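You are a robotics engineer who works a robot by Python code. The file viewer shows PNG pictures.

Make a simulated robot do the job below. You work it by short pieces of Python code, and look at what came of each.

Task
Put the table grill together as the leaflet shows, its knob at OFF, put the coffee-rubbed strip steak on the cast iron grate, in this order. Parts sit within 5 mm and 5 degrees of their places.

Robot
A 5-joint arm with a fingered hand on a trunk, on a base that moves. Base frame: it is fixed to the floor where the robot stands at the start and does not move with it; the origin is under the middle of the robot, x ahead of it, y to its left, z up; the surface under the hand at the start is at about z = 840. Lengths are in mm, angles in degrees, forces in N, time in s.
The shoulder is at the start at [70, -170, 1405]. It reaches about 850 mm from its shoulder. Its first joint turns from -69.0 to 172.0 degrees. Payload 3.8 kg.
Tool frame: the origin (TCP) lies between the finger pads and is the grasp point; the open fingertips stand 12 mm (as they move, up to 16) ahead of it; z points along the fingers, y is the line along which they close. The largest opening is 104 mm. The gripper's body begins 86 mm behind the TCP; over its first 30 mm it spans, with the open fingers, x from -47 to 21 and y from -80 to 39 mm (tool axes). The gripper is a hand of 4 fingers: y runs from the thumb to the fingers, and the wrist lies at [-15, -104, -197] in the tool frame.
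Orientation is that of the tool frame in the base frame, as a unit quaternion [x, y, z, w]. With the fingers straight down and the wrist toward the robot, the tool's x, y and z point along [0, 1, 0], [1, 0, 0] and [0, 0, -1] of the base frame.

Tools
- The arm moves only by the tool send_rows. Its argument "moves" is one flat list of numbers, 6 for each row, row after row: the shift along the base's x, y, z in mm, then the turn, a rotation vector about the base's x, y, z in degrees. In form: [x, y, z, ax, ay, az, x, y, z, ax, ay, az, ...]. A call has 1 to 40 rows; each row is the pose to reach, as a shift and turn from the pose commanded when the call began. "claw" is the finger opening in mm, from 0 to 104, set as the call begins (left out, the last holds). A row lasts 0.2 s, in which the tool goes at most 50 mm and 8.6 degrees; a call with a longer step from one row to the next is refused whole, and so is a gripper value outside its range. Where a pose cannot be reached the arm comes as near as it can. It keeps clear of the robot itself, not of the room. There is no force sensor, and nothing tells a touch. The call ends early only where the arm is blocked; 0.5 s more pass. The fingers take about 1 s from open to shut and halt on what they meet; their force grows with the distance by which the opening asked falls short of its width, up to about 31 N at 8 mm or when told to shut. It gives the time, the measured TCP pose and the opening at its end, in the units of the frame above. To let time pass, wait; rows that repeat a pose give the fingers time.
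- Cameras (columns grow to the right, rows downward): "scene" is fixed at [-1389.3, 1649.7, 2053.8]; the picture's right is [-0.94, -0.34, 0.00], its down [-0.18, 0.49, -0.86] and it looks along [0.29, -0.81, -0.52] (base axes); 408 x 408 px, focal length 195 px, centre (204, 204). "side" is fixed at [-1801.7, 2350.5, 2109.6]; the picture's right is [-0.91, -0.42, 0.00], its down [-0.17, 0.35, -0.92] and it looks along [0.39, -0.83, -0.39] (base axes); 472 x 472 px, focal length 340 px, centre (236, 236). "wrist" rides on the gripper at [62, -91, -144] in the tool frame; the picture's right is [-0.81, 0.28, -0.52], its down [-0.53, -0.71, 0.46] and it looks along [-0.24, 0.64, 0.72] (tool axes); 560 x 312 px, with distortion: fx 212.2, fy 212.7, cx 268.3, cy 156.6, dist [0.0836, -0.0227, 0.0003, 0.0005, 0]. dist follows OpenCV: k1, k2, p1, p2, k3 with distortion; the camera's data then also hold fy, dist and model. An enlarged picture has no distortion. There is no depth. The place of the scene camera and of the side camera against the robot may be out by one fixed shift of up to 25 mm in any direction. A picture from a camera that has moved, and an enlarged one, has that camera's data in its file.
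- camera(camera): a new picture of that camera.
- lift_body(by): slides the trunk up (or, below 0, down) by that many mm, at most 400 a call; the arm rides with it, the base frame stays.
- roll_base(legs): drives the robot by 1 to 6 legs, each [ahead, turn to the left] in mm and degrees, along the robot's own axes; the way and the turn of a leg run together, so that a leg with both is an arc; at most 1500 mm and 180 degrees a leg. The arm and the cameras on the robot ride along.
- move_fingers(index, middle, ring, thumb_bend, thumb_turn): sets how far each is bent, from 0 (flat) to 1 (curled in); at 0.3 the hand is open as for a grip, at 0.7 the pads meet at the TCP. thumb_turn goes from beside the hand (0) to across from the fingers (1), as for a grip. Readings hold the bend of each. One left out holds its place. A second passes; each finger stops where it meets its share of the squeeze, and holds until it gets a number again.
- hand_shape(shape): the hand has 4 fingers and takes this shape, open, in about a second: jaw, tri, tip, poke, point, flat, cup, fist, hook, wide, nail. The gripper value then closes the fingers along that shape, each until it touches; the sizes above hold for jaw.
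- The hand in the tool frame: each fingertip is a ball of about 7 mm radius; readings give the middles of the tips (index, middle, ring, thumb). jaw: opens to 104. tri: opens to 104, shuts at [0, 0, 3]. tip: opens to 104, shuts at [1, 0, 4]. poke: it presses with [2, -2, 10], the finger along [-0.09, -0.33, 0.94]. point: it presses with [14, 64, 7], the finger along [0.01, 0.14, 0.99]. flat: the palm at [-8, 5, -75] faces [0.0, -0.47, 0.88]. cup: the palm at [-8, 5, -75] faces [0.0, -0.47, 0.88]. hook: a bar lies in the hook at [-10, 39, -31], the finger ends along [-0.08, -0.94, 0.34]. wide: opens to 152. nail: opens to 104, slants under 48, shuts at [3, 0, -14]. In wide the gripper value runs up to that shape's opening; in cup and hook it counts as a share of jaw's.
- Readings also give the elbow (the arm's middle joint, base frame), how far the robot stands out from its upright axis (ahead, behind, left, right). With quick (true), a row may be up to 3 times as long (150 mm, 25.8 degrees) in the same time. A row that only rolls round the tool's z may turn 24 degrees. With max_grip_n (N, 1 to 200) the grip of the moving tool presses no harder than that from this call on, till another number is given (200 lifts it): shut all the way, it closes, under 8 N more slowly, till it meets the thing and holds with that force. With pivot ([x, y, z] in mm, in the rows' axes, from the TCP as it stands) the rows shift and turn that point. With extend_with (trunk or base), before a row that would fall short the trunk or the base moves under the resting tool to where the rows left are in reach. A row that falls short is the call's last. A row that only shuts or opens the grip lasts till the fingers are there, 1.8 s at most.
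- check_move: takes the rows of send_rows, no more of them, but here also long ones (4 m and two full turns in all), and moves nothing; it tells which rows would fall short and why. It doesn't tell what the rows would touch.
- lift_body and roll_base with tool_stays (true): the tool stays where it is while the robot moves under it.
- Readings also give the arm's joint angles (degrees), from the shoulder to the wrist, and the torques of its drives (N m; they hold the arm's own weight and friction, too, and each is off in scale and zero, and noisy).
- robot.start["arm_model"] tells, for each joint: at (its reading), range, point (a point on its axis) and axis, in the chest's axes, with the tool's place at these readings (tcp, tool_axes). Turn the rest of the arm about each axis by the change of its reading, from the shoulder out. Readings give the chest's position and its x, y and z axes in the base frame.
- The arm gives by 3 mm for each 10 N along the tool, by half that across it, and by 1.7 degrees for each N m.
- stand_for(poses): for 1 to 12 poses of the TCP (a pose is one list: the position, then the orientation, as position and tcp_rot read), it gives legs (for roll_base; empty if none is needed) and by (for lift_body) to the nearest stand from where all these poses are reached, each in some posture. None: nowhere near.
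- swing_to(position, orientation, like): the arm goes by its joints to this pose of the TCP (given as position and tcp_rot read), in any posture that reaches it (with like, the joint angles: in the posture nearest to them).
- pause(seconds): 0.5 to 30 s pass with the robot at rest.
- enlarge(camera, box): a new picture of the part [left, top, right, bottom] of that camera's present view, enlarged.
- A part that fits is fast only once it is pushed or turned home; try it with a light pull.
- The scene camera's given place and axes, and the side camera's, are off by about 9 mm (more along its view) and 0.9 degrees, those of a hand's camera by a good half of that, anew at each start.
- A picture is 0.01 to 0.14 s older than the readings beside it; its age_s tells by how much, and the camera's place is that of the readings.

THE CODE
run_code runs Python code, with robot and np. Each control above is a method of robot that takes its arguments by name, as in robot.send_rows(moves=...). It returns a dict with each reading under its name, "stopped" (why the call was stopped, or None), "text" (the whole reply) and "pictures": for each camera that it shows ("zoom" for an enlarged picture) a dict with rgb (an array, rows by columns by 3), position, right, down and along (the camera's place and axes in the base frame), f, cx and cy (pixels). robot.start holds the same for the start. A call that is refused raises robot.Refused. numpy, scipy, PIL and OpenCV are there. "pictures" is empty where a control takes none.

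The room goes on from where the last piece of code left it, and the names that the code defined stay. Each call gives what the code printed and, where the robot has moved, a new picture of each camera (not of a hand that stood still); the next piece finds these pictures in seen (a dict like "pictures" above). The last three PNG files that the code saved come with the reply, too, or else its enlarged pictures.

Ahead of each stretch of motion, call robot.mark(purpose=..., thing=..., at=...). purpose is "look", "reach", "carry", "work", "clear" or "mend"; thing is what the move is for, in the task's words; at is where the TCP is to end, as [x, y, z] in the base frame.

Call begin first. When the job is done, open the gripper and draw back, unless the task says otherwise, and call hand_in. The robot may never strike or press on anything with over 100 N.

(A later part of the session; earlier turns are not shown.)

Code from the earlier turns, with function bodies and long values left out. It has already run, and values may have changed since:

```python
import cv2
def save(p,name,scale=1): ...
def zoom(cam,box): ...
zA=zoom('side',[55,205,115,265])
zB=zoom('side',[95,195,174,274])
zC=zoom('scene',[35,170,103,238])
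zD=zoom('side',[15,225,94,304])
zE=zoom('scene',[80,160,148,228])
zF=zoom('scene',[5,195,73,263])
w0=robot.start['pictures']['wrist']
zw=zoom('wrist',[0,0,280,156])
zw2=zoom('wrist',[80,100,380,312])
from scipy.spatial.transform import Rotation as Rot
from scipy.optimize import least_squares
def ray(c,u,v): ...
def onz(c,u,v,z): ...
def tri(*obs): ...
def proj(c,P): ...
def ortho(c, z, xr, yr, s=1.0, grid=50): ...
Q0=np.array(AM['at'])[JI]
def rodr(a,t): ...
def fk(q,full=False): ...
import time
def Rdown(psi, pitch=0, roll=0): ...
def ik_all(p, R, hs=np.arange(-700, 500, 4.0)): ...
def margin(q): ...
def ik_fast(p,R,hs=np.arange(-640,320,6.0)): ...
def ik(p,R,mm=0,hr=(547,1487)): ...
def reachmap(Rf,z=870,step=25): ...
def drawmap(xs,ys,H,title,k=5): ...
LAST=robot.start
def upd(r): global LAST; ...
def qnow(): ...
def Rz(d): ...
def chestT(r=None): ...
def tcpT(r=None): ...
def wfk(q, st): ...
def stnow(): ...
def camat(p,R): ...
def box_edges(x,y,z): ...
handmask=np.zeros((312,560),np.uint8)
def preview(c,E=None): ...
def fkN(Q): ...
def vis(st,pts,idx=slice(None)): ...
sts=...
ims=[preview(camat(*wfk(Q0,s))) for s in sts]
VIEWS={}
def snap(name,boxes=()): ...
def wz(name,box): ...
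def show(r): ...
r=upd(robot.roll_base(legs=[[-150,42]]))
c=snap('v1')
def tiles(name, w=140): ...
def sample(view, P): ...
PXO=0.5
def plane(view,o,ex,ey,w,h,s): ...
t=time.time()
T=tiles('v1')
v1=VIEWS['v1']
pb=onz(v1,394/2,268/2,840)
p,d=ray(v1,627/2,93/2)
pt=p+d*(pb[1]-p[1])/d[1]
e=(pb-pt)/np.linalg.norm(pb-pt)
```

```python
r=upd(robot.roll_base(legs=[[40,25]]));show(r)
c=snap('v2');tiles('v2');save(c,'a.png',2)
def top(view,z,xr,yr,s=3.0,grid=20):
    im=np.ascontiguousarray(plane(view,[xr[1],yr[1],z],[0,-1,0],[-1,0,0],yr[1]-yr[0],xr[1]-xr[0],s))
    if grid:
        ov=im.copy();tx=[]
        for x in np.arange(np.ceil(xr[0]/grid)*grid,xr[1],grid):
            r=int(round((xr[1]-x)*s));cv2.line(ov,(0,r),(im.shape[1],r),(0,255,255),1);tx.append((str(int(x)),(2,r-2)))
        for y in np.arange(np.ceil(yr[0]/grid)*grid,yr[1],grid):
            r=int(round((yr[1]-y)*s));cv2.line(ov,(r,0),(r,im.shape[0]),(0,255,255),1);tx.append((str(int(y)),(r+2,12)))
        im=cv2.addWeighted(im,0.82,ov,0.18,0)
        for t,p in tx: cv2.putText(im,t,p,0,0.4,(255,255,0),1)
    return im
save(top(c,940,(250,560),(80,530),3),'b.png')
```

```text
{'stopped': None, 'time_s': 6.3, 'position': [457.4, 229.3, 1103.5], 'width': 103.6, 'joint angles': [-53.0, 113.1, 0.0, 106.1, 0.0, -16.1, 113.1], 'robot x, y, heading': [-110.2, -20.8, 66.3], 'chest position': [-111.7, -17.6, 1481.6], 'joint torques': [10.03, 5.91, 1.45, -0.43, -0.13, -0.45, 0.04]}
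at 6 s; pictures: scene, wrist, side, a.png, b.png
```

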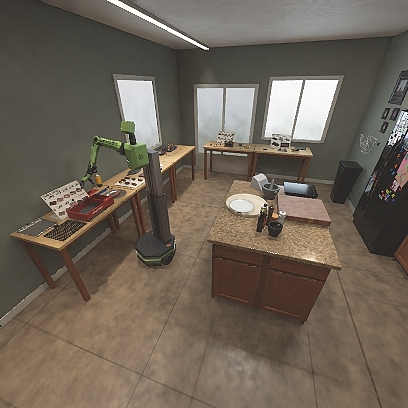

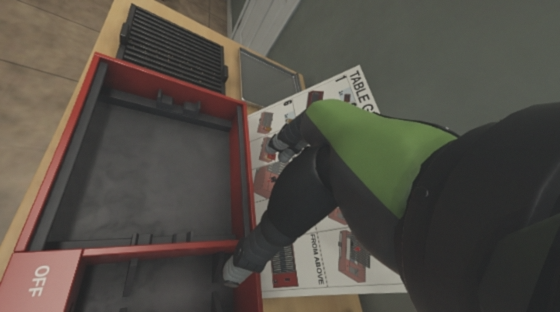

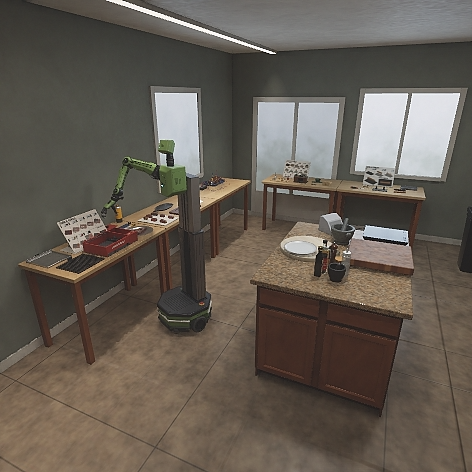

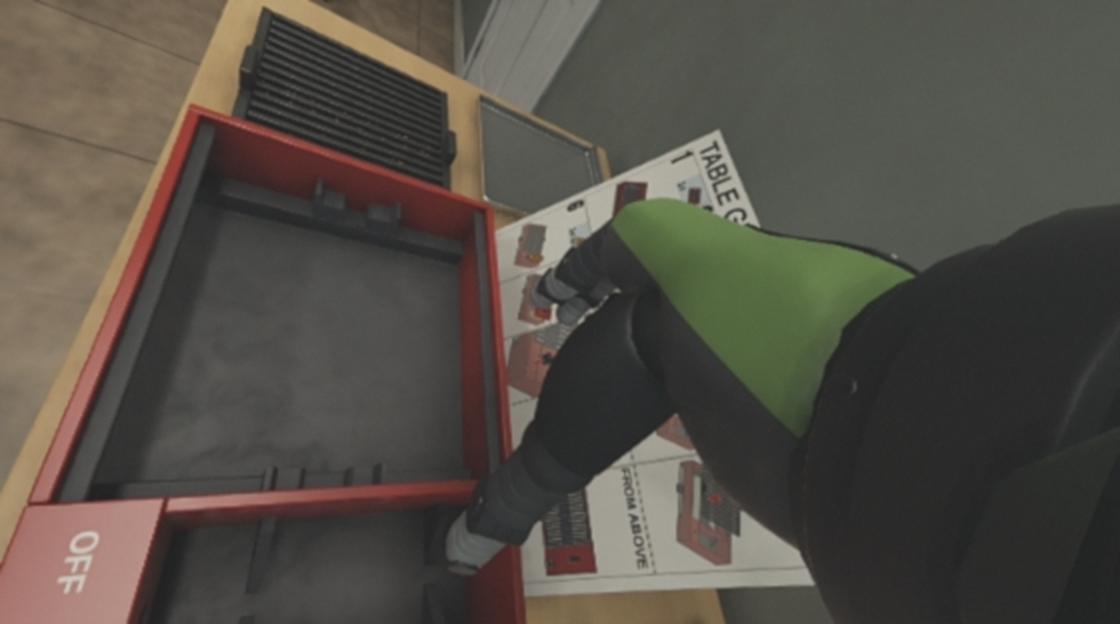

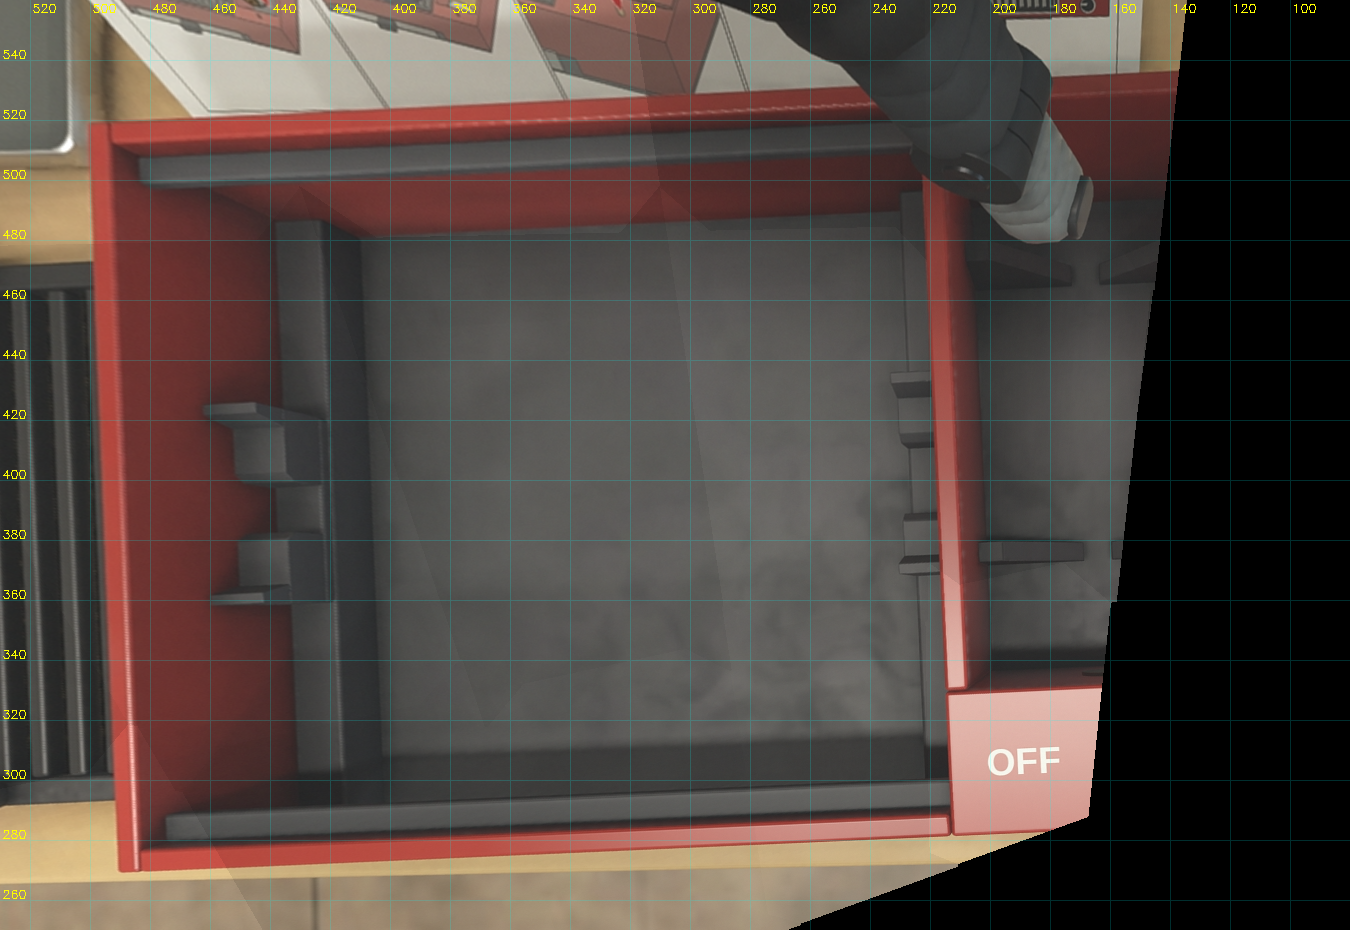

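```python
r=upd(robot.roll_base(legs=[[250,0]]));show(r)
c=snap('v3');tiles('v3');save(c,'a.png',2)
save(top(c,848,(230,900),(480,950),2),'b.png')
```

```text
{'stopped': None, 'time_s': 8.6, 'position': [554.7, 456.9, 1103.4], 'width': 103.6, 'joint angles': [-53.0, 113.1, 0.0, 106.1, 0.0, -16.1, 113.1], 'robot x, y, heading': [-13.2, 213.8, 66.7], 'chest position': [-11.0, 211.1, 1480.3], 'joint torques': [9.79, 6.31, 1.4, -0.6, -0.17, -0.33, 0.04]}
at 9 s; pictures: scene, wrist, side, a.png, b.png
```

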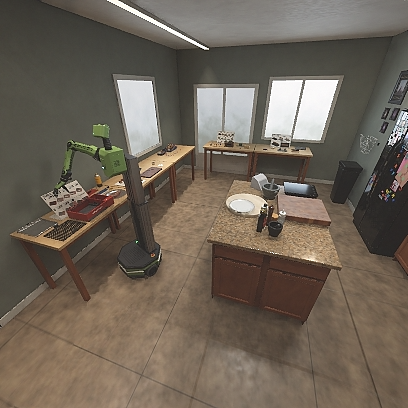

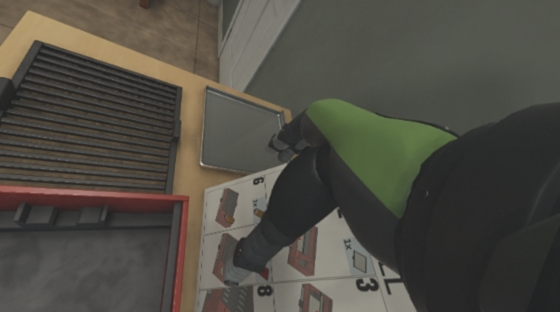

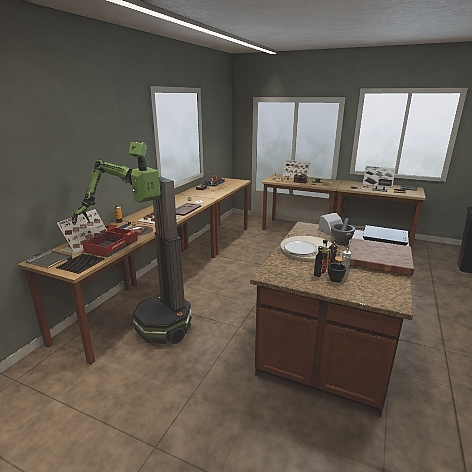

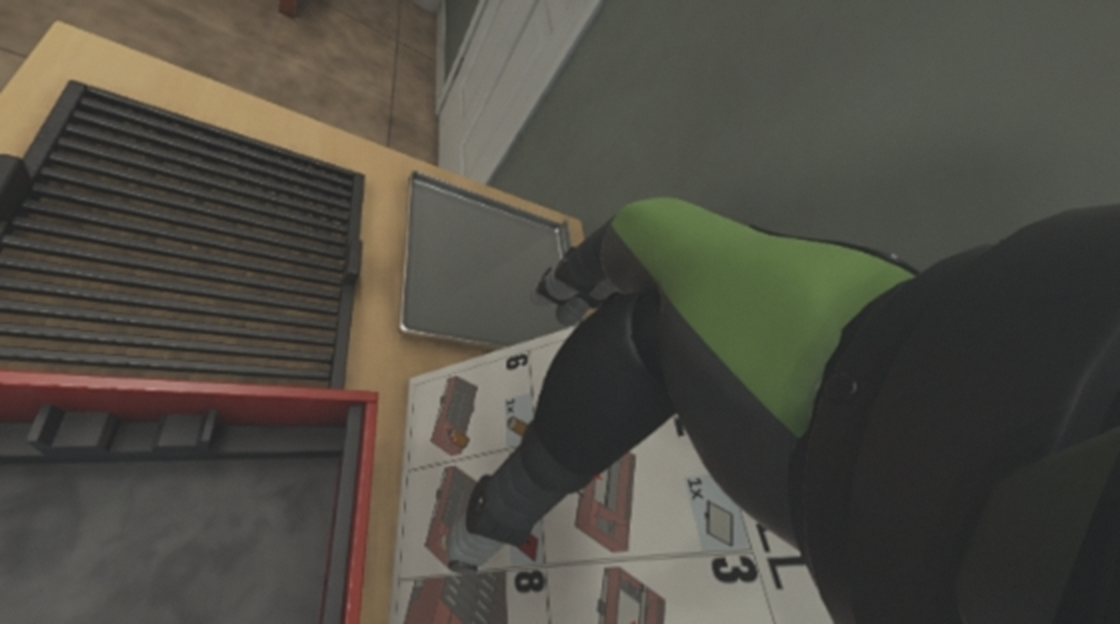

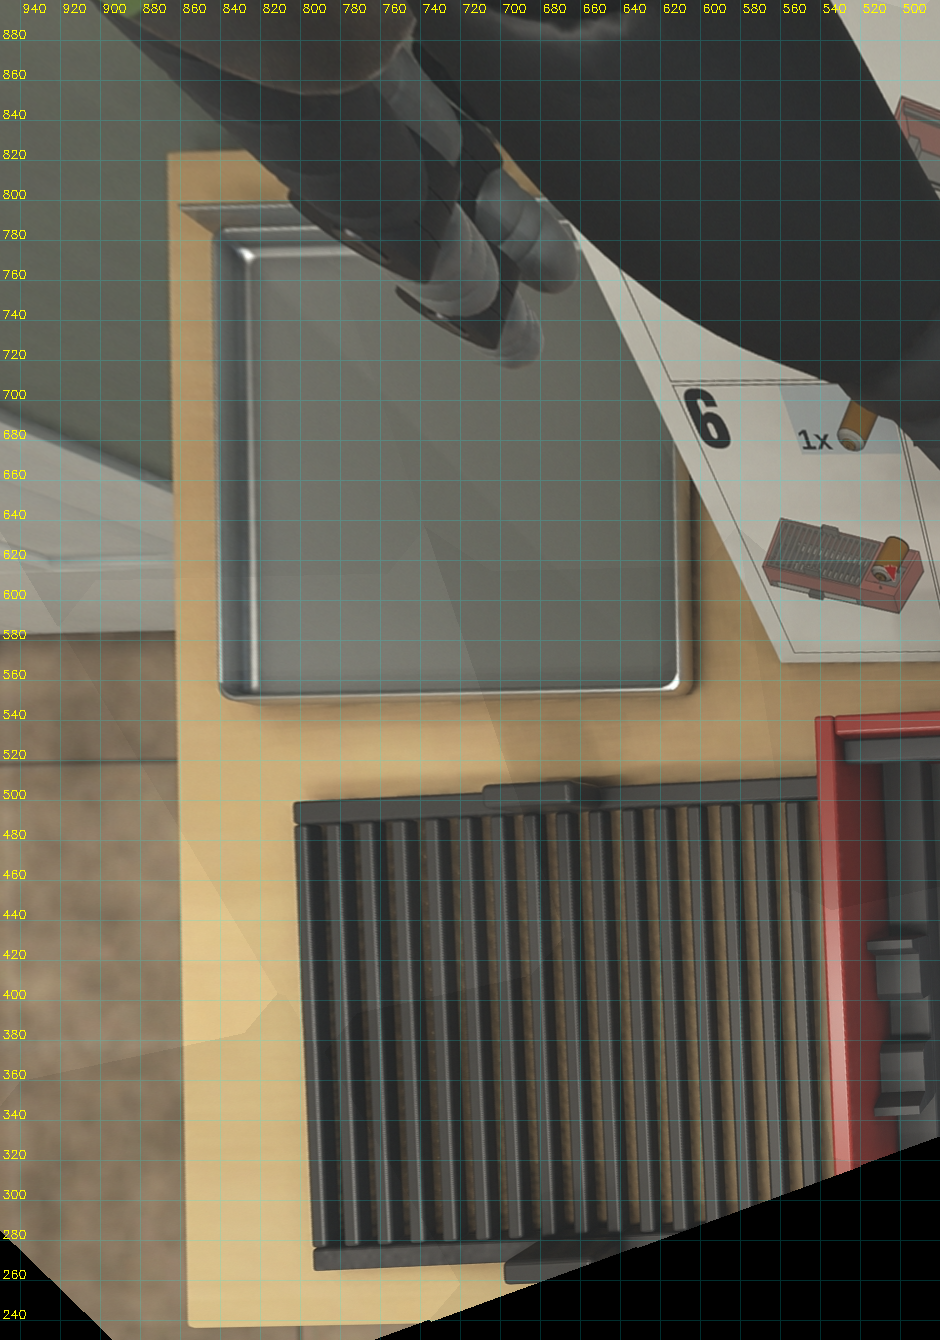

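```python
def vcam(view,P,size=60,n=300):
    # virtual pinhole crop of a view, centred on world point P, 'size' mm wide there
    c=np.array(view['position'],float);d=np.array(P,float)-c;D=np.linalg.norm(d);a=d/D
    rt=np.array(view['right'])-a*(a@np.array(view['right']));rt/=np.linalg.norm(rt);dn=np.cross(a,rt)
    v=dict(position=c,right=rt,down=dn,along=a,f=n*D/size,cx=n/2,cy=n/2)
    v['rgb']=np.ascontiguousarray(plane(view,np.array(P)-rt*size/2-dn*size/2,rt,dn,size,size,n/size+1e-9))
    return v
def bright(im,g=0.7): return (255*(im/255.)**g).astype(np.uint8)
def ticks(im,step=50,label=''):
    im=im.copy()
    for k in range(0,im.shape[1],step): cv2.line(im,(k,0),(k,6),(0,255,255),1)
    for k in range(0,im.shape[0],step): cv2.line(im,(0,k),(6,k),(0,255,255),1)
    cv2.putText(im,label,(10,20),0,0.5,(255,255,0),1);return im
def montage(ims,cols):
    ims=list(ims)
    while len(ims)%cols: ims.append(np.zeros_like(ims[0]))
    return np.vstack([np.hstack(ims[i:i+cols]) for i in range(0,len(ims),cols)])
p_,R_=tcpT();ims=[]
for k in (0,3):
    P=p_+R_@np.array(LAST['fingertips'][k]);v=vcam(VIEWS['v3'],P,60,600);im=bright(v['rgb'])
    for tp in LAST['fingertips']:
        Pw=p_+R_@np.array(tp);u=proj(v,Pw);cv2.circle(im,tuple(int(round(a)) for a in u),int(7*v['f']/np.linalg.norm(Pw-v['position'])),(0,255,0),1)
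    ims.append(im)
save(montage(ims,2),'a.png')
print(w0['tcp'][1].T@(w0['position']-w0['tcp'][0]))
for n in ('v1','v2','v3'):
    c=VIEWS[n];print(c['tcp'][1].T@(c['position']-c['tcp'][0]), c['tcp'][1].T@c['along'])
GP={'gRL':[519,500,940],'gFL':[269,490,940],'gRR':[537,118,940],'tFL':[832,872,840],'tNL':[232,862,840],'grFL':[499,803,848],'grNL':[265,793,848],'lfBR':[572,143,840],'lfBL':[571,562,840],'lfTL':[716,563,1097],'off':[329,214,940],'tFR':[848,-270,840],'ridge':[660,-170,860],'blk':[583,-213,852]}
pairs=[('gRL','v2'),('gRL','v3'),('gFL','v2'),('gRR','v1'),('tFL','v2'),('tFL','v3'),('tNL','v3'),('grFL','v2'),('grFL','v3'),('grNL','v2'),('grNL','v3'),('lfBR','v1'),('lfBL','v3'),('off','v1'),('off','v2'),('lfTL','v2')]
CR=[vcam(VIEWS[v],GP[p],60,300) for p,v in pairs]
save(montage([ticks(bright(c['rgb']),50,'%d %s %s'%(i,*pairs[i])) for i,c in enumerate(CR)],4),'b.png')
```

```text
[  62.5  -92.3 -142.6]
[  62.11  -93.45 -143.27] [-0.24  0.65  0.72]
[  63.87  -92.51 -142.8 ] [-0.24  0.64  0.73]
[  63.33  -90.76 -143.  ] [-0.24  0.64  0.73]
at 9 s; pictures: a.png, b.png
```

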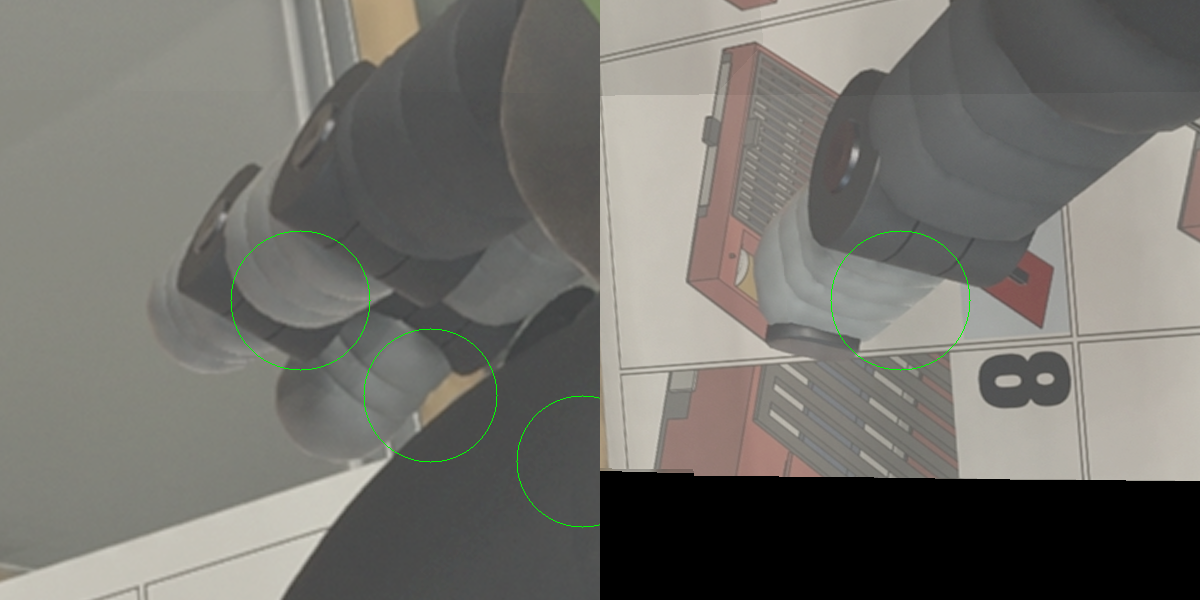

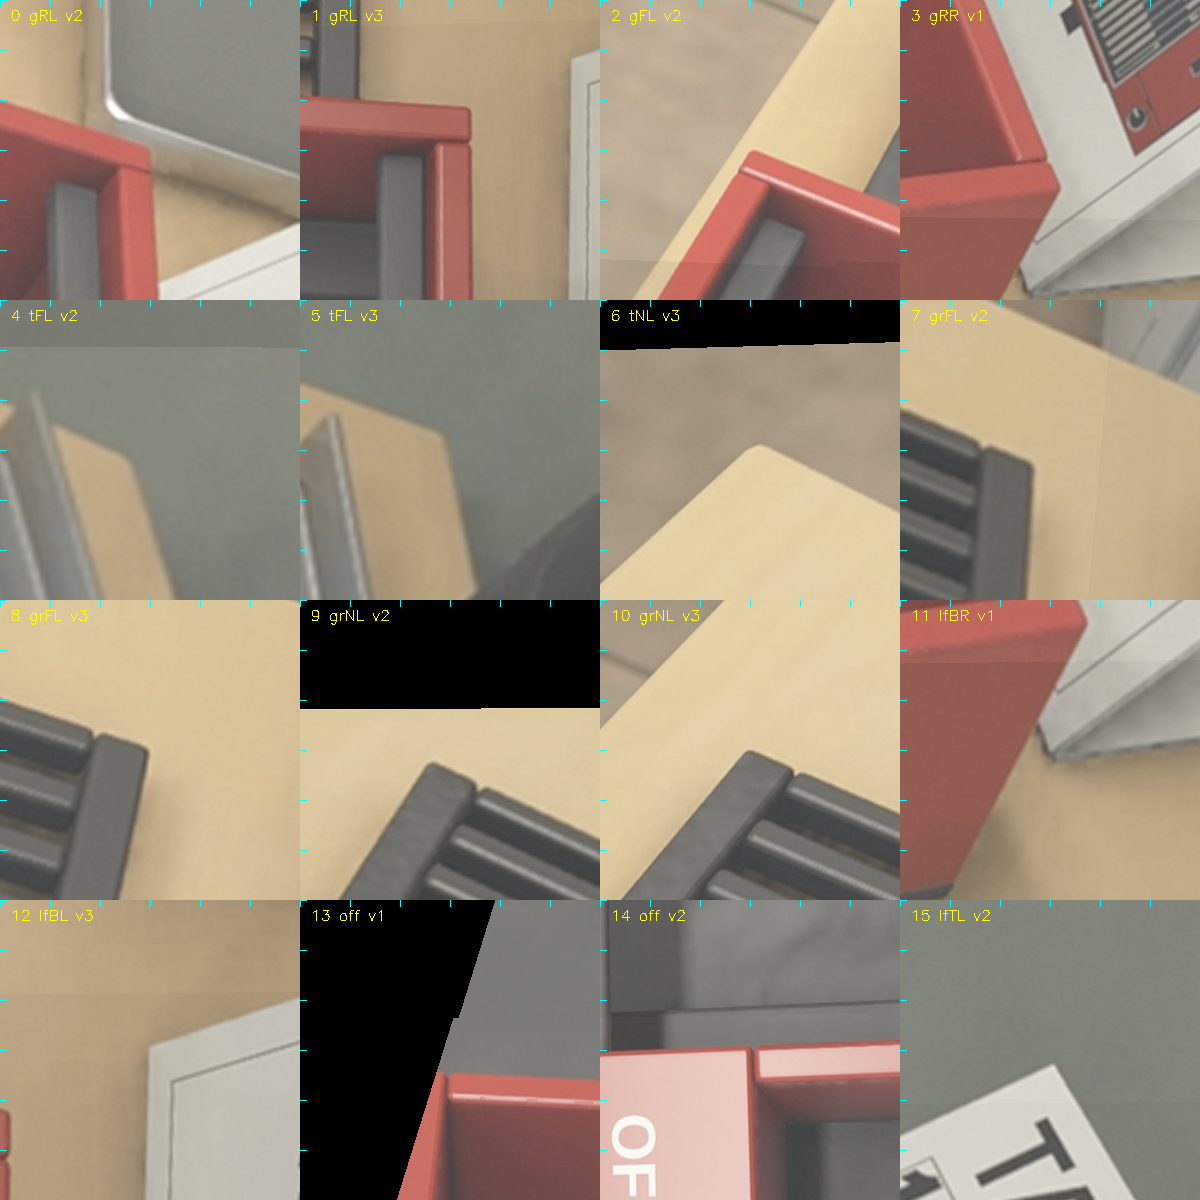

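```python
OBS=[]   # (point name, view name, unit ray in nominal camera axes, sigma in deg)
def camM(v): return np.stack([v['right'],v['down'],v['along']],1)
def addobs(pn,vn,c,u,v,sig=0.06):
    global OBS
    d=ray(c,u,v)[1];V=VIEWS[vn]
    OBS=[o for o in OBS if not(o[0]==pn and o[1]==vn)]
    OBS.append((pn,vn,np.linalg.solve(camM(V),d),sig))
def pick(i,X,Y,cols=4,n=300,name=None,sig=0.06):
    p,v=pairs[i];addobs(name or p,v,CR[i],X-(i%cols)*n,Y-(i//cols)*n,sig)
pick(0,150,148);pick(1,471,107);pick(2,752,150);pick(3,1060,186);pick(4,130,458,sig=.1);pick(5,443,434,sig=.1);pick(6,757,442,sig=.1)
pick(7,1034,463);pick(8,150,749);pick(9,430,761);pick(10,748,749);pick(11,1055,760,sig=.1);pick(12,149,1047);pick(13,447,1073);pick(14,754,1047);pick(15,1054,1064)
VIEWS['w0']['tiles']=[zw,zw2]
GP.update({'knob':[668,-208,858],'tentN':[626,-175,841],'tentF':[680,-174,841],'blkA':[583,-214,853],'lidN':[733,-116,843],'trNL':[552,840,852],'mntA':[423,484,890],'mntB':[360,484,890],'div':[530,222,940]})
pairs=[('knob','w0'),('knob','v1'),('tentN','w0'),('tentN','v1'),('tentF','w0'),('tentF','v1'),('blkA','w0'),('blkA','v1'),('tFR','w0'),('tFR','v1'),('mntA','v2'),('mntA','v3'),('mntB','v2'),('mntB','v3'),('lfBR','v2'),('div','v1')]
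CR=[vcam(VIEWS[v],GP[p],75,300) for p,v in pairs]
save(montage([ticks(bright(c['rgb']),50,'%d %s %s'%(i,*pairs[i])) for i,c in enumerate(CR)],4),'b.png')
e=(pb-pt)/np.linalg.norm(pb-pt)
LP=[plane(VIEWS[v],pt+[0,440,0],[0,-1,0],e,450,310,1.5) for v in ('v1','v2','v3')]
save(montage(LP,2),'a.png')
```

```text
at 9 s; pictures: b.png, a.png
```

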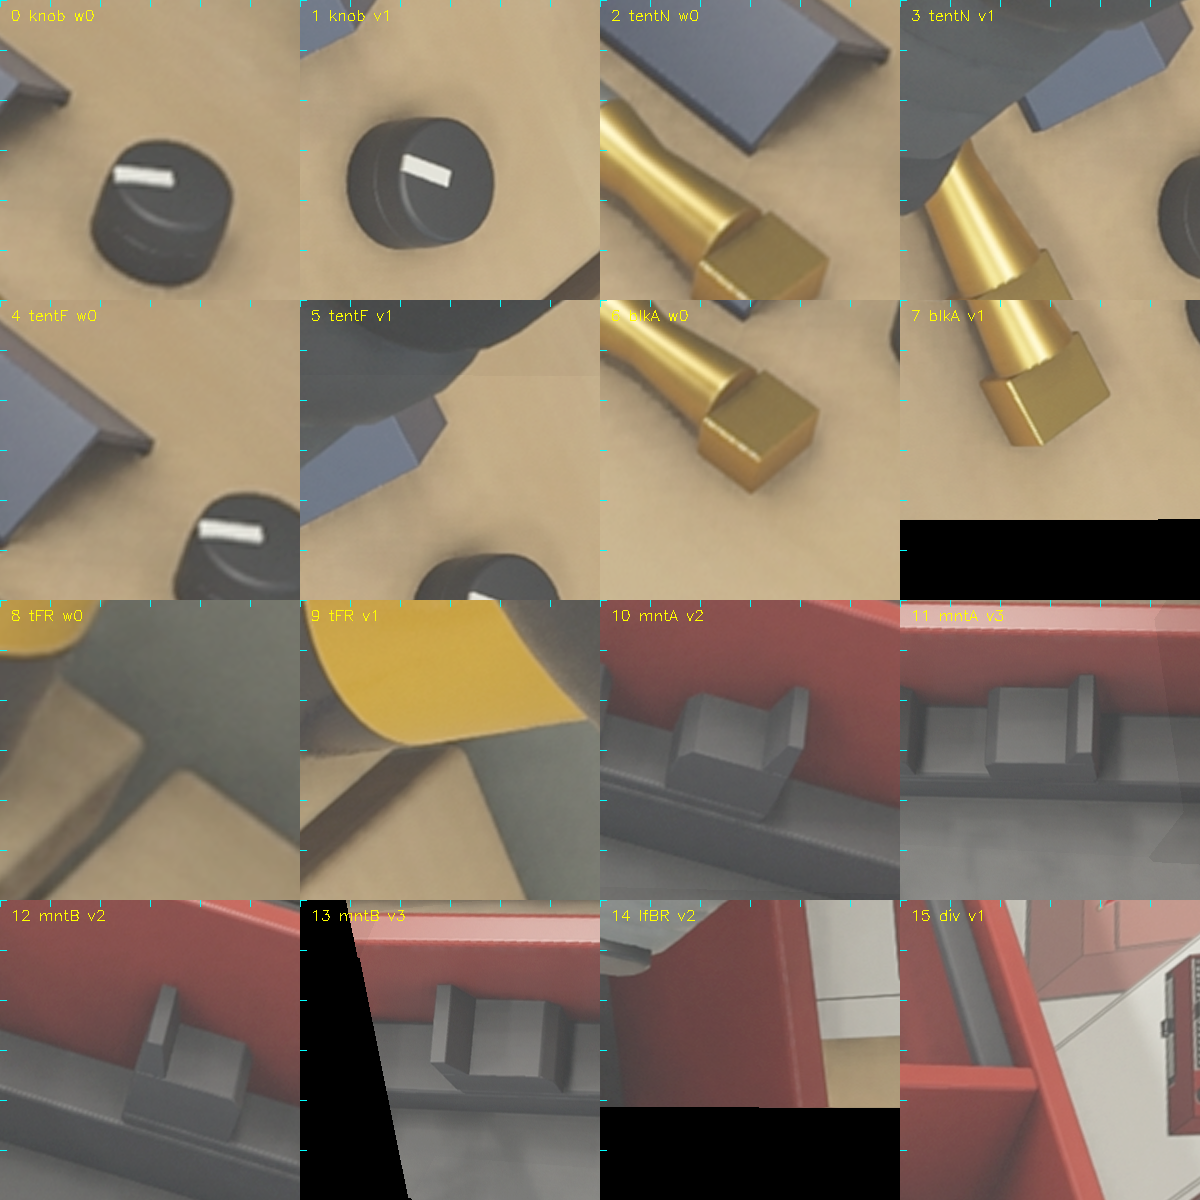

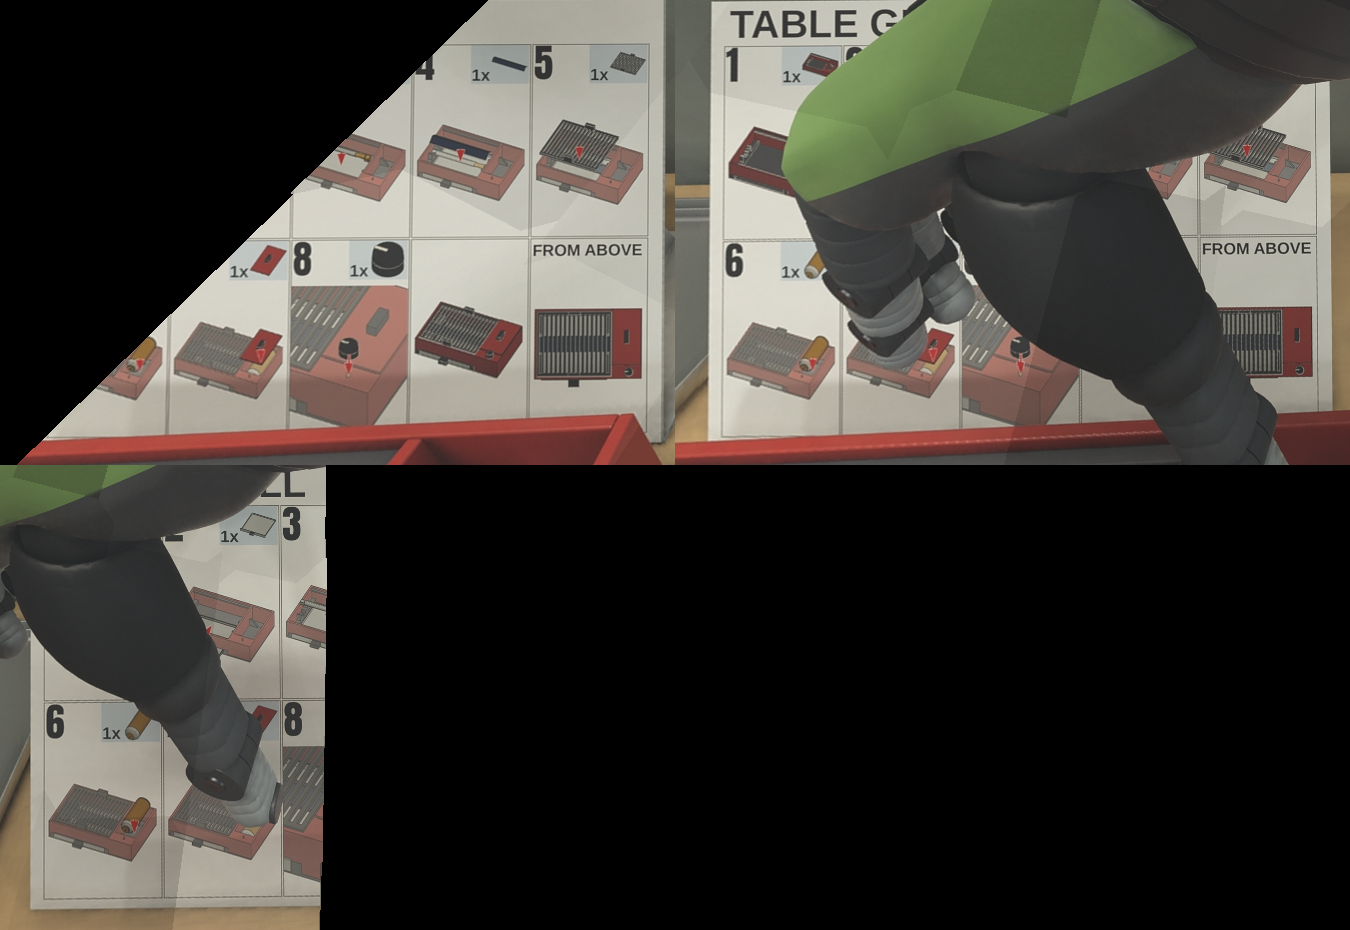

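```python
pick(0,173,180,name='knob');pick(1,449,178,name='knob');pick(0,115,173,name='knobO');pick(1,404,162,name='knobO')
pick(2,750,148);pick(3,1036,130);pick(4,153,441);pick(5,446,423);pick(4,99,429,name='ridge');pick(5,420,461,name='ridge')
pick(6,760,459);pick(7,1043,444);pick(6,820,409,name='blkB');pick(7,1110,394,name='blkB');pick(8,184,766,name='t2',sig=.1);pick(9,461,745,name='t2',sig=.1)
pick(10,802,750);pick(11,1093,754);pick(10,808,689,name='mntA2');pick(11,1093,675,name='mntA2');pick(12,143,1043);pick(13,431,1062);pick(12,163,984,name='mntB2');pick(13,438,984,name='mntB2')
def addworld(pn,vn,P,sig=0.06):
    global OBS
    V=VIEWS[vn];d=np.array(P)-V['position'];d/=np.linalg.norm(d)
    OBS=[o for o in OBS if not(o[0]==pn and o[1]==vn)]
    OBS.append((pn,vn,np.linalg.solve(camM(V),d),sig))
def match(pn,va,vb,P,ex,ey,sz=20,sr=12,s=5):
    ex=np.array(ex,float);ey=np.array(ey,float);P=np.array(P,float)
    A=plane(VIEWS[va],P-ex*sz/2-ey*sz/2,ex,ey,sz,sz,s);w=sz+2*sr
    B=plane(VIEWS[vb],P-ex*w/2-ey*w/2,ex,ey,w,w,s)
    r=cv2.matchTemplate(cv2.cvtColor(B,cv2.COLOR_RGB2GRAY),cv2.cvtColor(A,cv2.COLOR_RGB2GRAY),cv2.TM_CCOEFF_NORMED)
    _,m,_,l=cv2.minMaxLoc(r);d=np.array(l)/s-sr
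    if m>0.75: addworld(pn,va,P,0.04);addworld(pn,vb,P+ex*d[0]+ey*d[1],0.04)
    return round(m,2),d
o_=pt+[0,440,0];ey_=np.array([0,-1.,0])
for i,(va,vb,u,v) in enumerate([('v1','v2',560,250),('v1','v2',625,250),('v1','v2',628,360),('v1','v2',580,175),('v1','v2',348,368),('v1','v2',145,360),('v1','v2',260,355),('v2','v3',60,260),('v2','v3',135,362),('v2','v3',115,272),('v2','v3',305,345)]):
    print(match('lf%d'%i,va,vb,o_+ey_*u/1.5+e*v/1.5,ey_,e))
# fingertip rays (nominal camera axes) -> tool points
TIPOBS=[]
p_,R_=tcpT()
for k,cen,uv,sg in ((0,0,(207,318),0.3),(1,0,(340,398),0.3),(3,3,(222,282),0.6)):
    v=vcam(VIEWS['v3'],p_+R_@np.array(LAST['fingertips'][cen]),60,600)
    TIPOBS.append((np.array(LAST['fingertips'][k]),np.linalg.solve(camM(VIEWS['v3']),ray(v,*uv)[1]),sg))
NOM_P=np.mean([VIEWS[n]['tcp'][1].T@(VIEWS[n]['position']-VIEWS[n]['tcp'][0]) for n in ('w0','v1','v2','v3')],0)
NOM_R=Rot.from_matrix([VIEWS[n]['tcp'][1].T@camM(VIEWS[n]) for n in ('w0','v1','v2','v3')]).mean().as_matrix()
CAL=np.zeros(6);VC={};PTS={}
def toolpose(V):
    p1,R1=V['tcp'];R2=camM(V)@NOM_R.T;Rm=Rot.from_matrix([R1,R2]).mean().as_matrix()
    return (p1+V['position']-Rm@NOM_P)/2,Rm
def truecam(V,cal,vc=np.zeros(6)):
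    p,R=V.setdefault('_tp',toolpose(V))
    R=Rot.from_rotvec(np.radians(vc[3:])).as_matrix()@R;p=p+vc[:3]
    return p+R@(NOM_P+cal[:3]),R@NOM_R@Rot.from_rotvec(np.radians(cal[3:])).as_matrix()
ZP={}  # priors on heights
def BA(verbose=True):
    global CAL
    cnt={}
    for o in OBS: cnt[o[0]]=cnt.get(o[0],0)+1
    ob=[o for o in OBS if cnt[o[0]]>1];pn=sorted({o[0] for o in ob});vn=sorted({o[1] for o in ob})
    X0=[]
    for n in pn:
        A=np.zeros((3,3));b=np.zeros(3)
        for o in ob:
            if o[0]==n:
                c,M=truecam(VIEWS[o[1]],CAL);d=M@o[2];d/=np.linalg.norm(d);Q=np.eye(3)-np.outer(d,d);A+=Q;b+=Q@c
        X0.append(np.linalg.solve(A,b))
    pi=np.array([pn.index(o[0]) for o in ob]);vi=np.array([vn.index(o[1]) for o in ob]);D=np.array([o[2]/np.linalg.norm(o[2]) for o in ob]);SG=np.radians([o[3] for o in ob])
    def f(x):
        cal=x[:6];vc=x[6:6+6*len(vn)].reshape(-1,6);X=x[6+6*len(vn):].reshape(-1,3)
        cs=[truecam(VIEWS[n],cal,vc[i]) for i,n in enumerate(vn)];C=np.array([c[0] for c in cs]);M=np.array([c[1] for c in cs])
        d=np.einsum('nji,nj->ni',M[vi],X[pi]-C[vi]);d/=np.linalg.norm(d,axis=1)[:,None]
        r=[((d-D)/SG[:,None]).ravel(),cal[:3]/5,cal[3:]/0.5,(vc[:,:3]/0.6).ravel(),(vc[:,3:]/0.08).ravel()]
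        Mc=NOM_R@Rot.from_rotvec(np.radians(cal[3:])).as_matrix()
        for P,dd,sg in TIPOBS:
            q=Mc.T@(P-NOM_P-cal[:3]);r.append((q/np.linalg.norm(q)-dd/np.linalg.norm(dd))/np.radians(sg))
        r.append([(X[pn.index(n)][2]-z)/s for n,(z,s) in ZP.items() if n in pn])
        return np.concatenate(r)
    x0=np.concatenate([CAL,np.zeros(6*len(vn)),np.ravel(X0)])
    s=least_squares(f,x0,loss='soft_l1',f_scale=2.0);x=s.x;CAL=x[:6]
    cov=np.linalg.inv(s.jac.T@s.jac)
    for i,n in enumerate(vn): VC[n]=x[6+6*i:12+6*i]
    for i,n in enumerate(pn): PTS[n]=x[6+6*len(vn)+3*i:][:3]
    r=f(x);ro=np.linalg.norm(r[:3*len(ob)].reshape(-1,3),axis=1)
    print('cal',CAL,'sd',np.sqrt(np.diag(cov)[:6]),'rms',np.sqrt((ro**2).mean()).round(2),'bad',[(ob[i][0],ob[i][1],ro[i].round(1)) for i in np.where(ro>2.5)[0]])
    if verbose:
        for n in vn: print(n,VC[n])
        for n in pn: print(n,PTS[n].round(1),end='; ')
BA()
```

```text
(0.98, array([-3.8, -1. ]))
(0.98, array([-4. , -1.2]))
(0.97, array([-2.8, -1.2]))
(0.97, array([-4.8, -1. ]))
(0.92, array([-2.2, -0.8]))
(0.65, array([-1.4, -0.4]))
(0.96, array([-2. , -0.6]))
(0.98, array([-2.6, -2.6]))
(0.88, array([-2.2, -2.2]))
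(0.97, array([-2.8, -2.6]))
(0.95, array([-2.6, -2.2]))
cal [-5.15  1.14 -6.85  0.18  0.31  0.13] sd [1.31 1.91 2.44 0.15 0.22 0.09] rms 0.21 bad []
v1 [ 0.22 -0.    0.11  0.   -0.02 -0.01]
v2 [-0.3   0.05 -0.13  0.01  0.02 -0.  ]
v3 [ 0.12 -0.05  0.04 -0.01 -0.01  0.01]
w0 [-0.04  0.01 -0.02  0.    0.01  0.  ]
blkA [ 595.  -218.3  848.7]; blkB [ 619.9 -217.7  848.6]; gRL [531.3 512.7 938.6]; grFL [507.  810.7 850.3]; grNL [269.1 799.5 850.6]; knob [ 678.2 -220.1  856.3]; knobO [ 667.  -209.5  856.8]; lf0 [649.1 215.2 952.5]; lf1 [649.2 170.8 952.3]; lf10 [612.4 382.3 902.5]; lf2 [611.7 168.  887.6]; lf3 [674.8 202.2 996.6]; lf4 [609.4 358.9 883.3]; lf6 [613.8 418.9 891.2]; lf7 [641.3 547.4 952.8]; lf8 [606.9 496.3 893.6]; lf9 [637.4 510.5 945.4]; mntA [441.1 481.1 908.9]; mntA2 [439.7 500.6 909.9]; mntB [365.  478.5 907.5]; mntB2 [364.8 497.6 909.7]; off [334.8 217.4 934.3]; ridge [ 669.7 -173.1  858.5]; t2 [ 878.7 -281.9  833.4]; tFL [849.8 890.2 838.4]; tentF [ 697.2 -172.7  839.1]; tentN [ 639.5 -174.2  837.3];
at 9 s; pictures: none, as the robot has not moved
```

```python
def cv_(name):
    V=VIEWS[name];c,M=truecam(V,CAL,VC.get(name,np.zeros(6)))
    def fix(t):
        t=dict(t);t['position']=c;t['right'],t['down'],t['along']=M[:,0],M[:,1],M[:,2];return t
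    o=fix(V);o['tiles']=[fix(t) for t in V.get('tiles',[])];return o
def one(pn,z,axis=2):
    o=[o for o in OBS if o[0]==pn][0];c,M=truecam(VIEWS[o[1]],CAL,VC.get(o[1],np.zeros(6)));d=M@o[2];return c+d*(z-c[axis])/d[axis]
print([ (n,one(n,z).round(1)) for n,z in (('gFL',938),('gRR',936),('tNL',838),('lfBL',840),('lfBR',838))])
FIX={'side':[(zA,430/2,594/2,PTS['gRL']),(zA,808/2,663/2,one('gFL',938)),(zB,239/2,390/2,one('gRR',936)),(zD,36/2,468/2,PTS['tFL']),(zD,707/2,659/2,one('tNL',838)),(zD,487/2,506/2,PTS['grFL']),(zD,760/2,571/2,PTS['grNL']),(zB,411/2,326/2,PTS['knob']),(zB,383/2,341/2,PTS['ridge']),(zA,318/2,770/2,one('lfBL',840)),(zB,360/2,470/2,PTS['off'])],
'scene':[(zC,433/2.3,566/2.3,PTS['gRL']),(zC,712/2.3,612/2.3,one('gFL',938)),(zE,200/2.3,466/2.3,one('gRR',936)),(zF,68/2.3,546/2.3,PTS['tFL']),(zF,742/2.3,738/2.3,one('tNL',838)),(zF,527/2.3,566/2.3,PTS['grFL']),(zF,797/2.3,629/2.3,PTS['grNL']),(zE,384/2.3,365/2.3,PTS['knob']),(zE,356/2.3,385/2.3,PTS['ridge']),(zC,368/2.3,694/2.3,one('lfBL',840)),(zE,320/2.3,554/2.3,PTS['off'])]}
FC={}
def fixc(c,x):
    t=dict(c);Rr=Rot.from_rotvec(np.radians(x[3:])).as_matrix();t['position']=c['position']+x[:3]
    for k in ('right','down','along'): t[k]=Rr@c[k]
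    return t
def calfix():
  for cam,L in FIX.items():
    def f(x):
        r=[(proj(fixc(c,x),P)-[u,v])/c['f']*np.linalg.norm(P-c['position'])/1.5 for c,u,v,P in L]
        return np.concatenate(r+[x[:3]/18,x[3:]/0.9])
    s=least_squares(f,np.zeros(6));FC[cam]=s.x;print(cam,s.x,(f(s.x)[:-6]*1.5).reshape(-1,2).round(1).tolist())
calfix()
def fz(cam,box): return fixc(zoom(cam,box),FC[cam])
def fzP(cam,P,px=None):
    c=fixc(robot.start['pictures'][cam],FC[cam]);u,v=proj(c,P);h=(px or (79 if cam=='side' else 68))/2
    return fz(cam,[int(u-h),int(v-h),int(u-h)+int(2*h),int(v-h)+int(2*h)])
a=fzP('side',[820,750,850],36);b=fzP('scene',[820,750,850],30)
save(np.hstack([cv2.resize(bright(x['rgb']),(700,700),interpolation=cv2.INTER_CUBIC) for x in (a,b)]),'a.png')
save(top(cv_('v3'),850,(230,900),(480,950),2),'b.png')
save(top(cv_('v2'),937,(250,560),(80,530),3),'c.png')
```

```text
[('gFL', array([273.2, 502.2, 938. ])), ('gRR', array([549.8, 114.2, 936. ])), ('tNL', array([233.3, 878.4, 838. ])), ('lfBL', array([579.9, 566.2, 840. ])), ('lfBR', array([585. , 143.6, 838. ]))]
side [ 22.53  -4.59 -23.73  -0.49  -0.33   0.22] [[0.4, -2.3], [-1.1, 2.6], [-1.6, -3.9], [-0.8, 0.3], [-0.8, -2.0], [1.1, -1.7], [3.2, -0.6], [2.3, -0.8], [0.6, -0.1], [-0.3, 4.7], [-3.1, 4.1]]
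scene [ 12.58   0.5  -22.96   0.18  -0.54  -0.94] [[-1.5, -2.2], [-1.8, 4.0], [3.5, -3.3], [-2.0, 1.1], [-1.4, -2.4], [0.3, -2.1], [5.6, -1.6], [1.1, -0.3], [1.1, -1.3], [1.3, 4.0], [-6.2, 4.4]]
at 9 s; pictures: a.png, b.png, c.png
```

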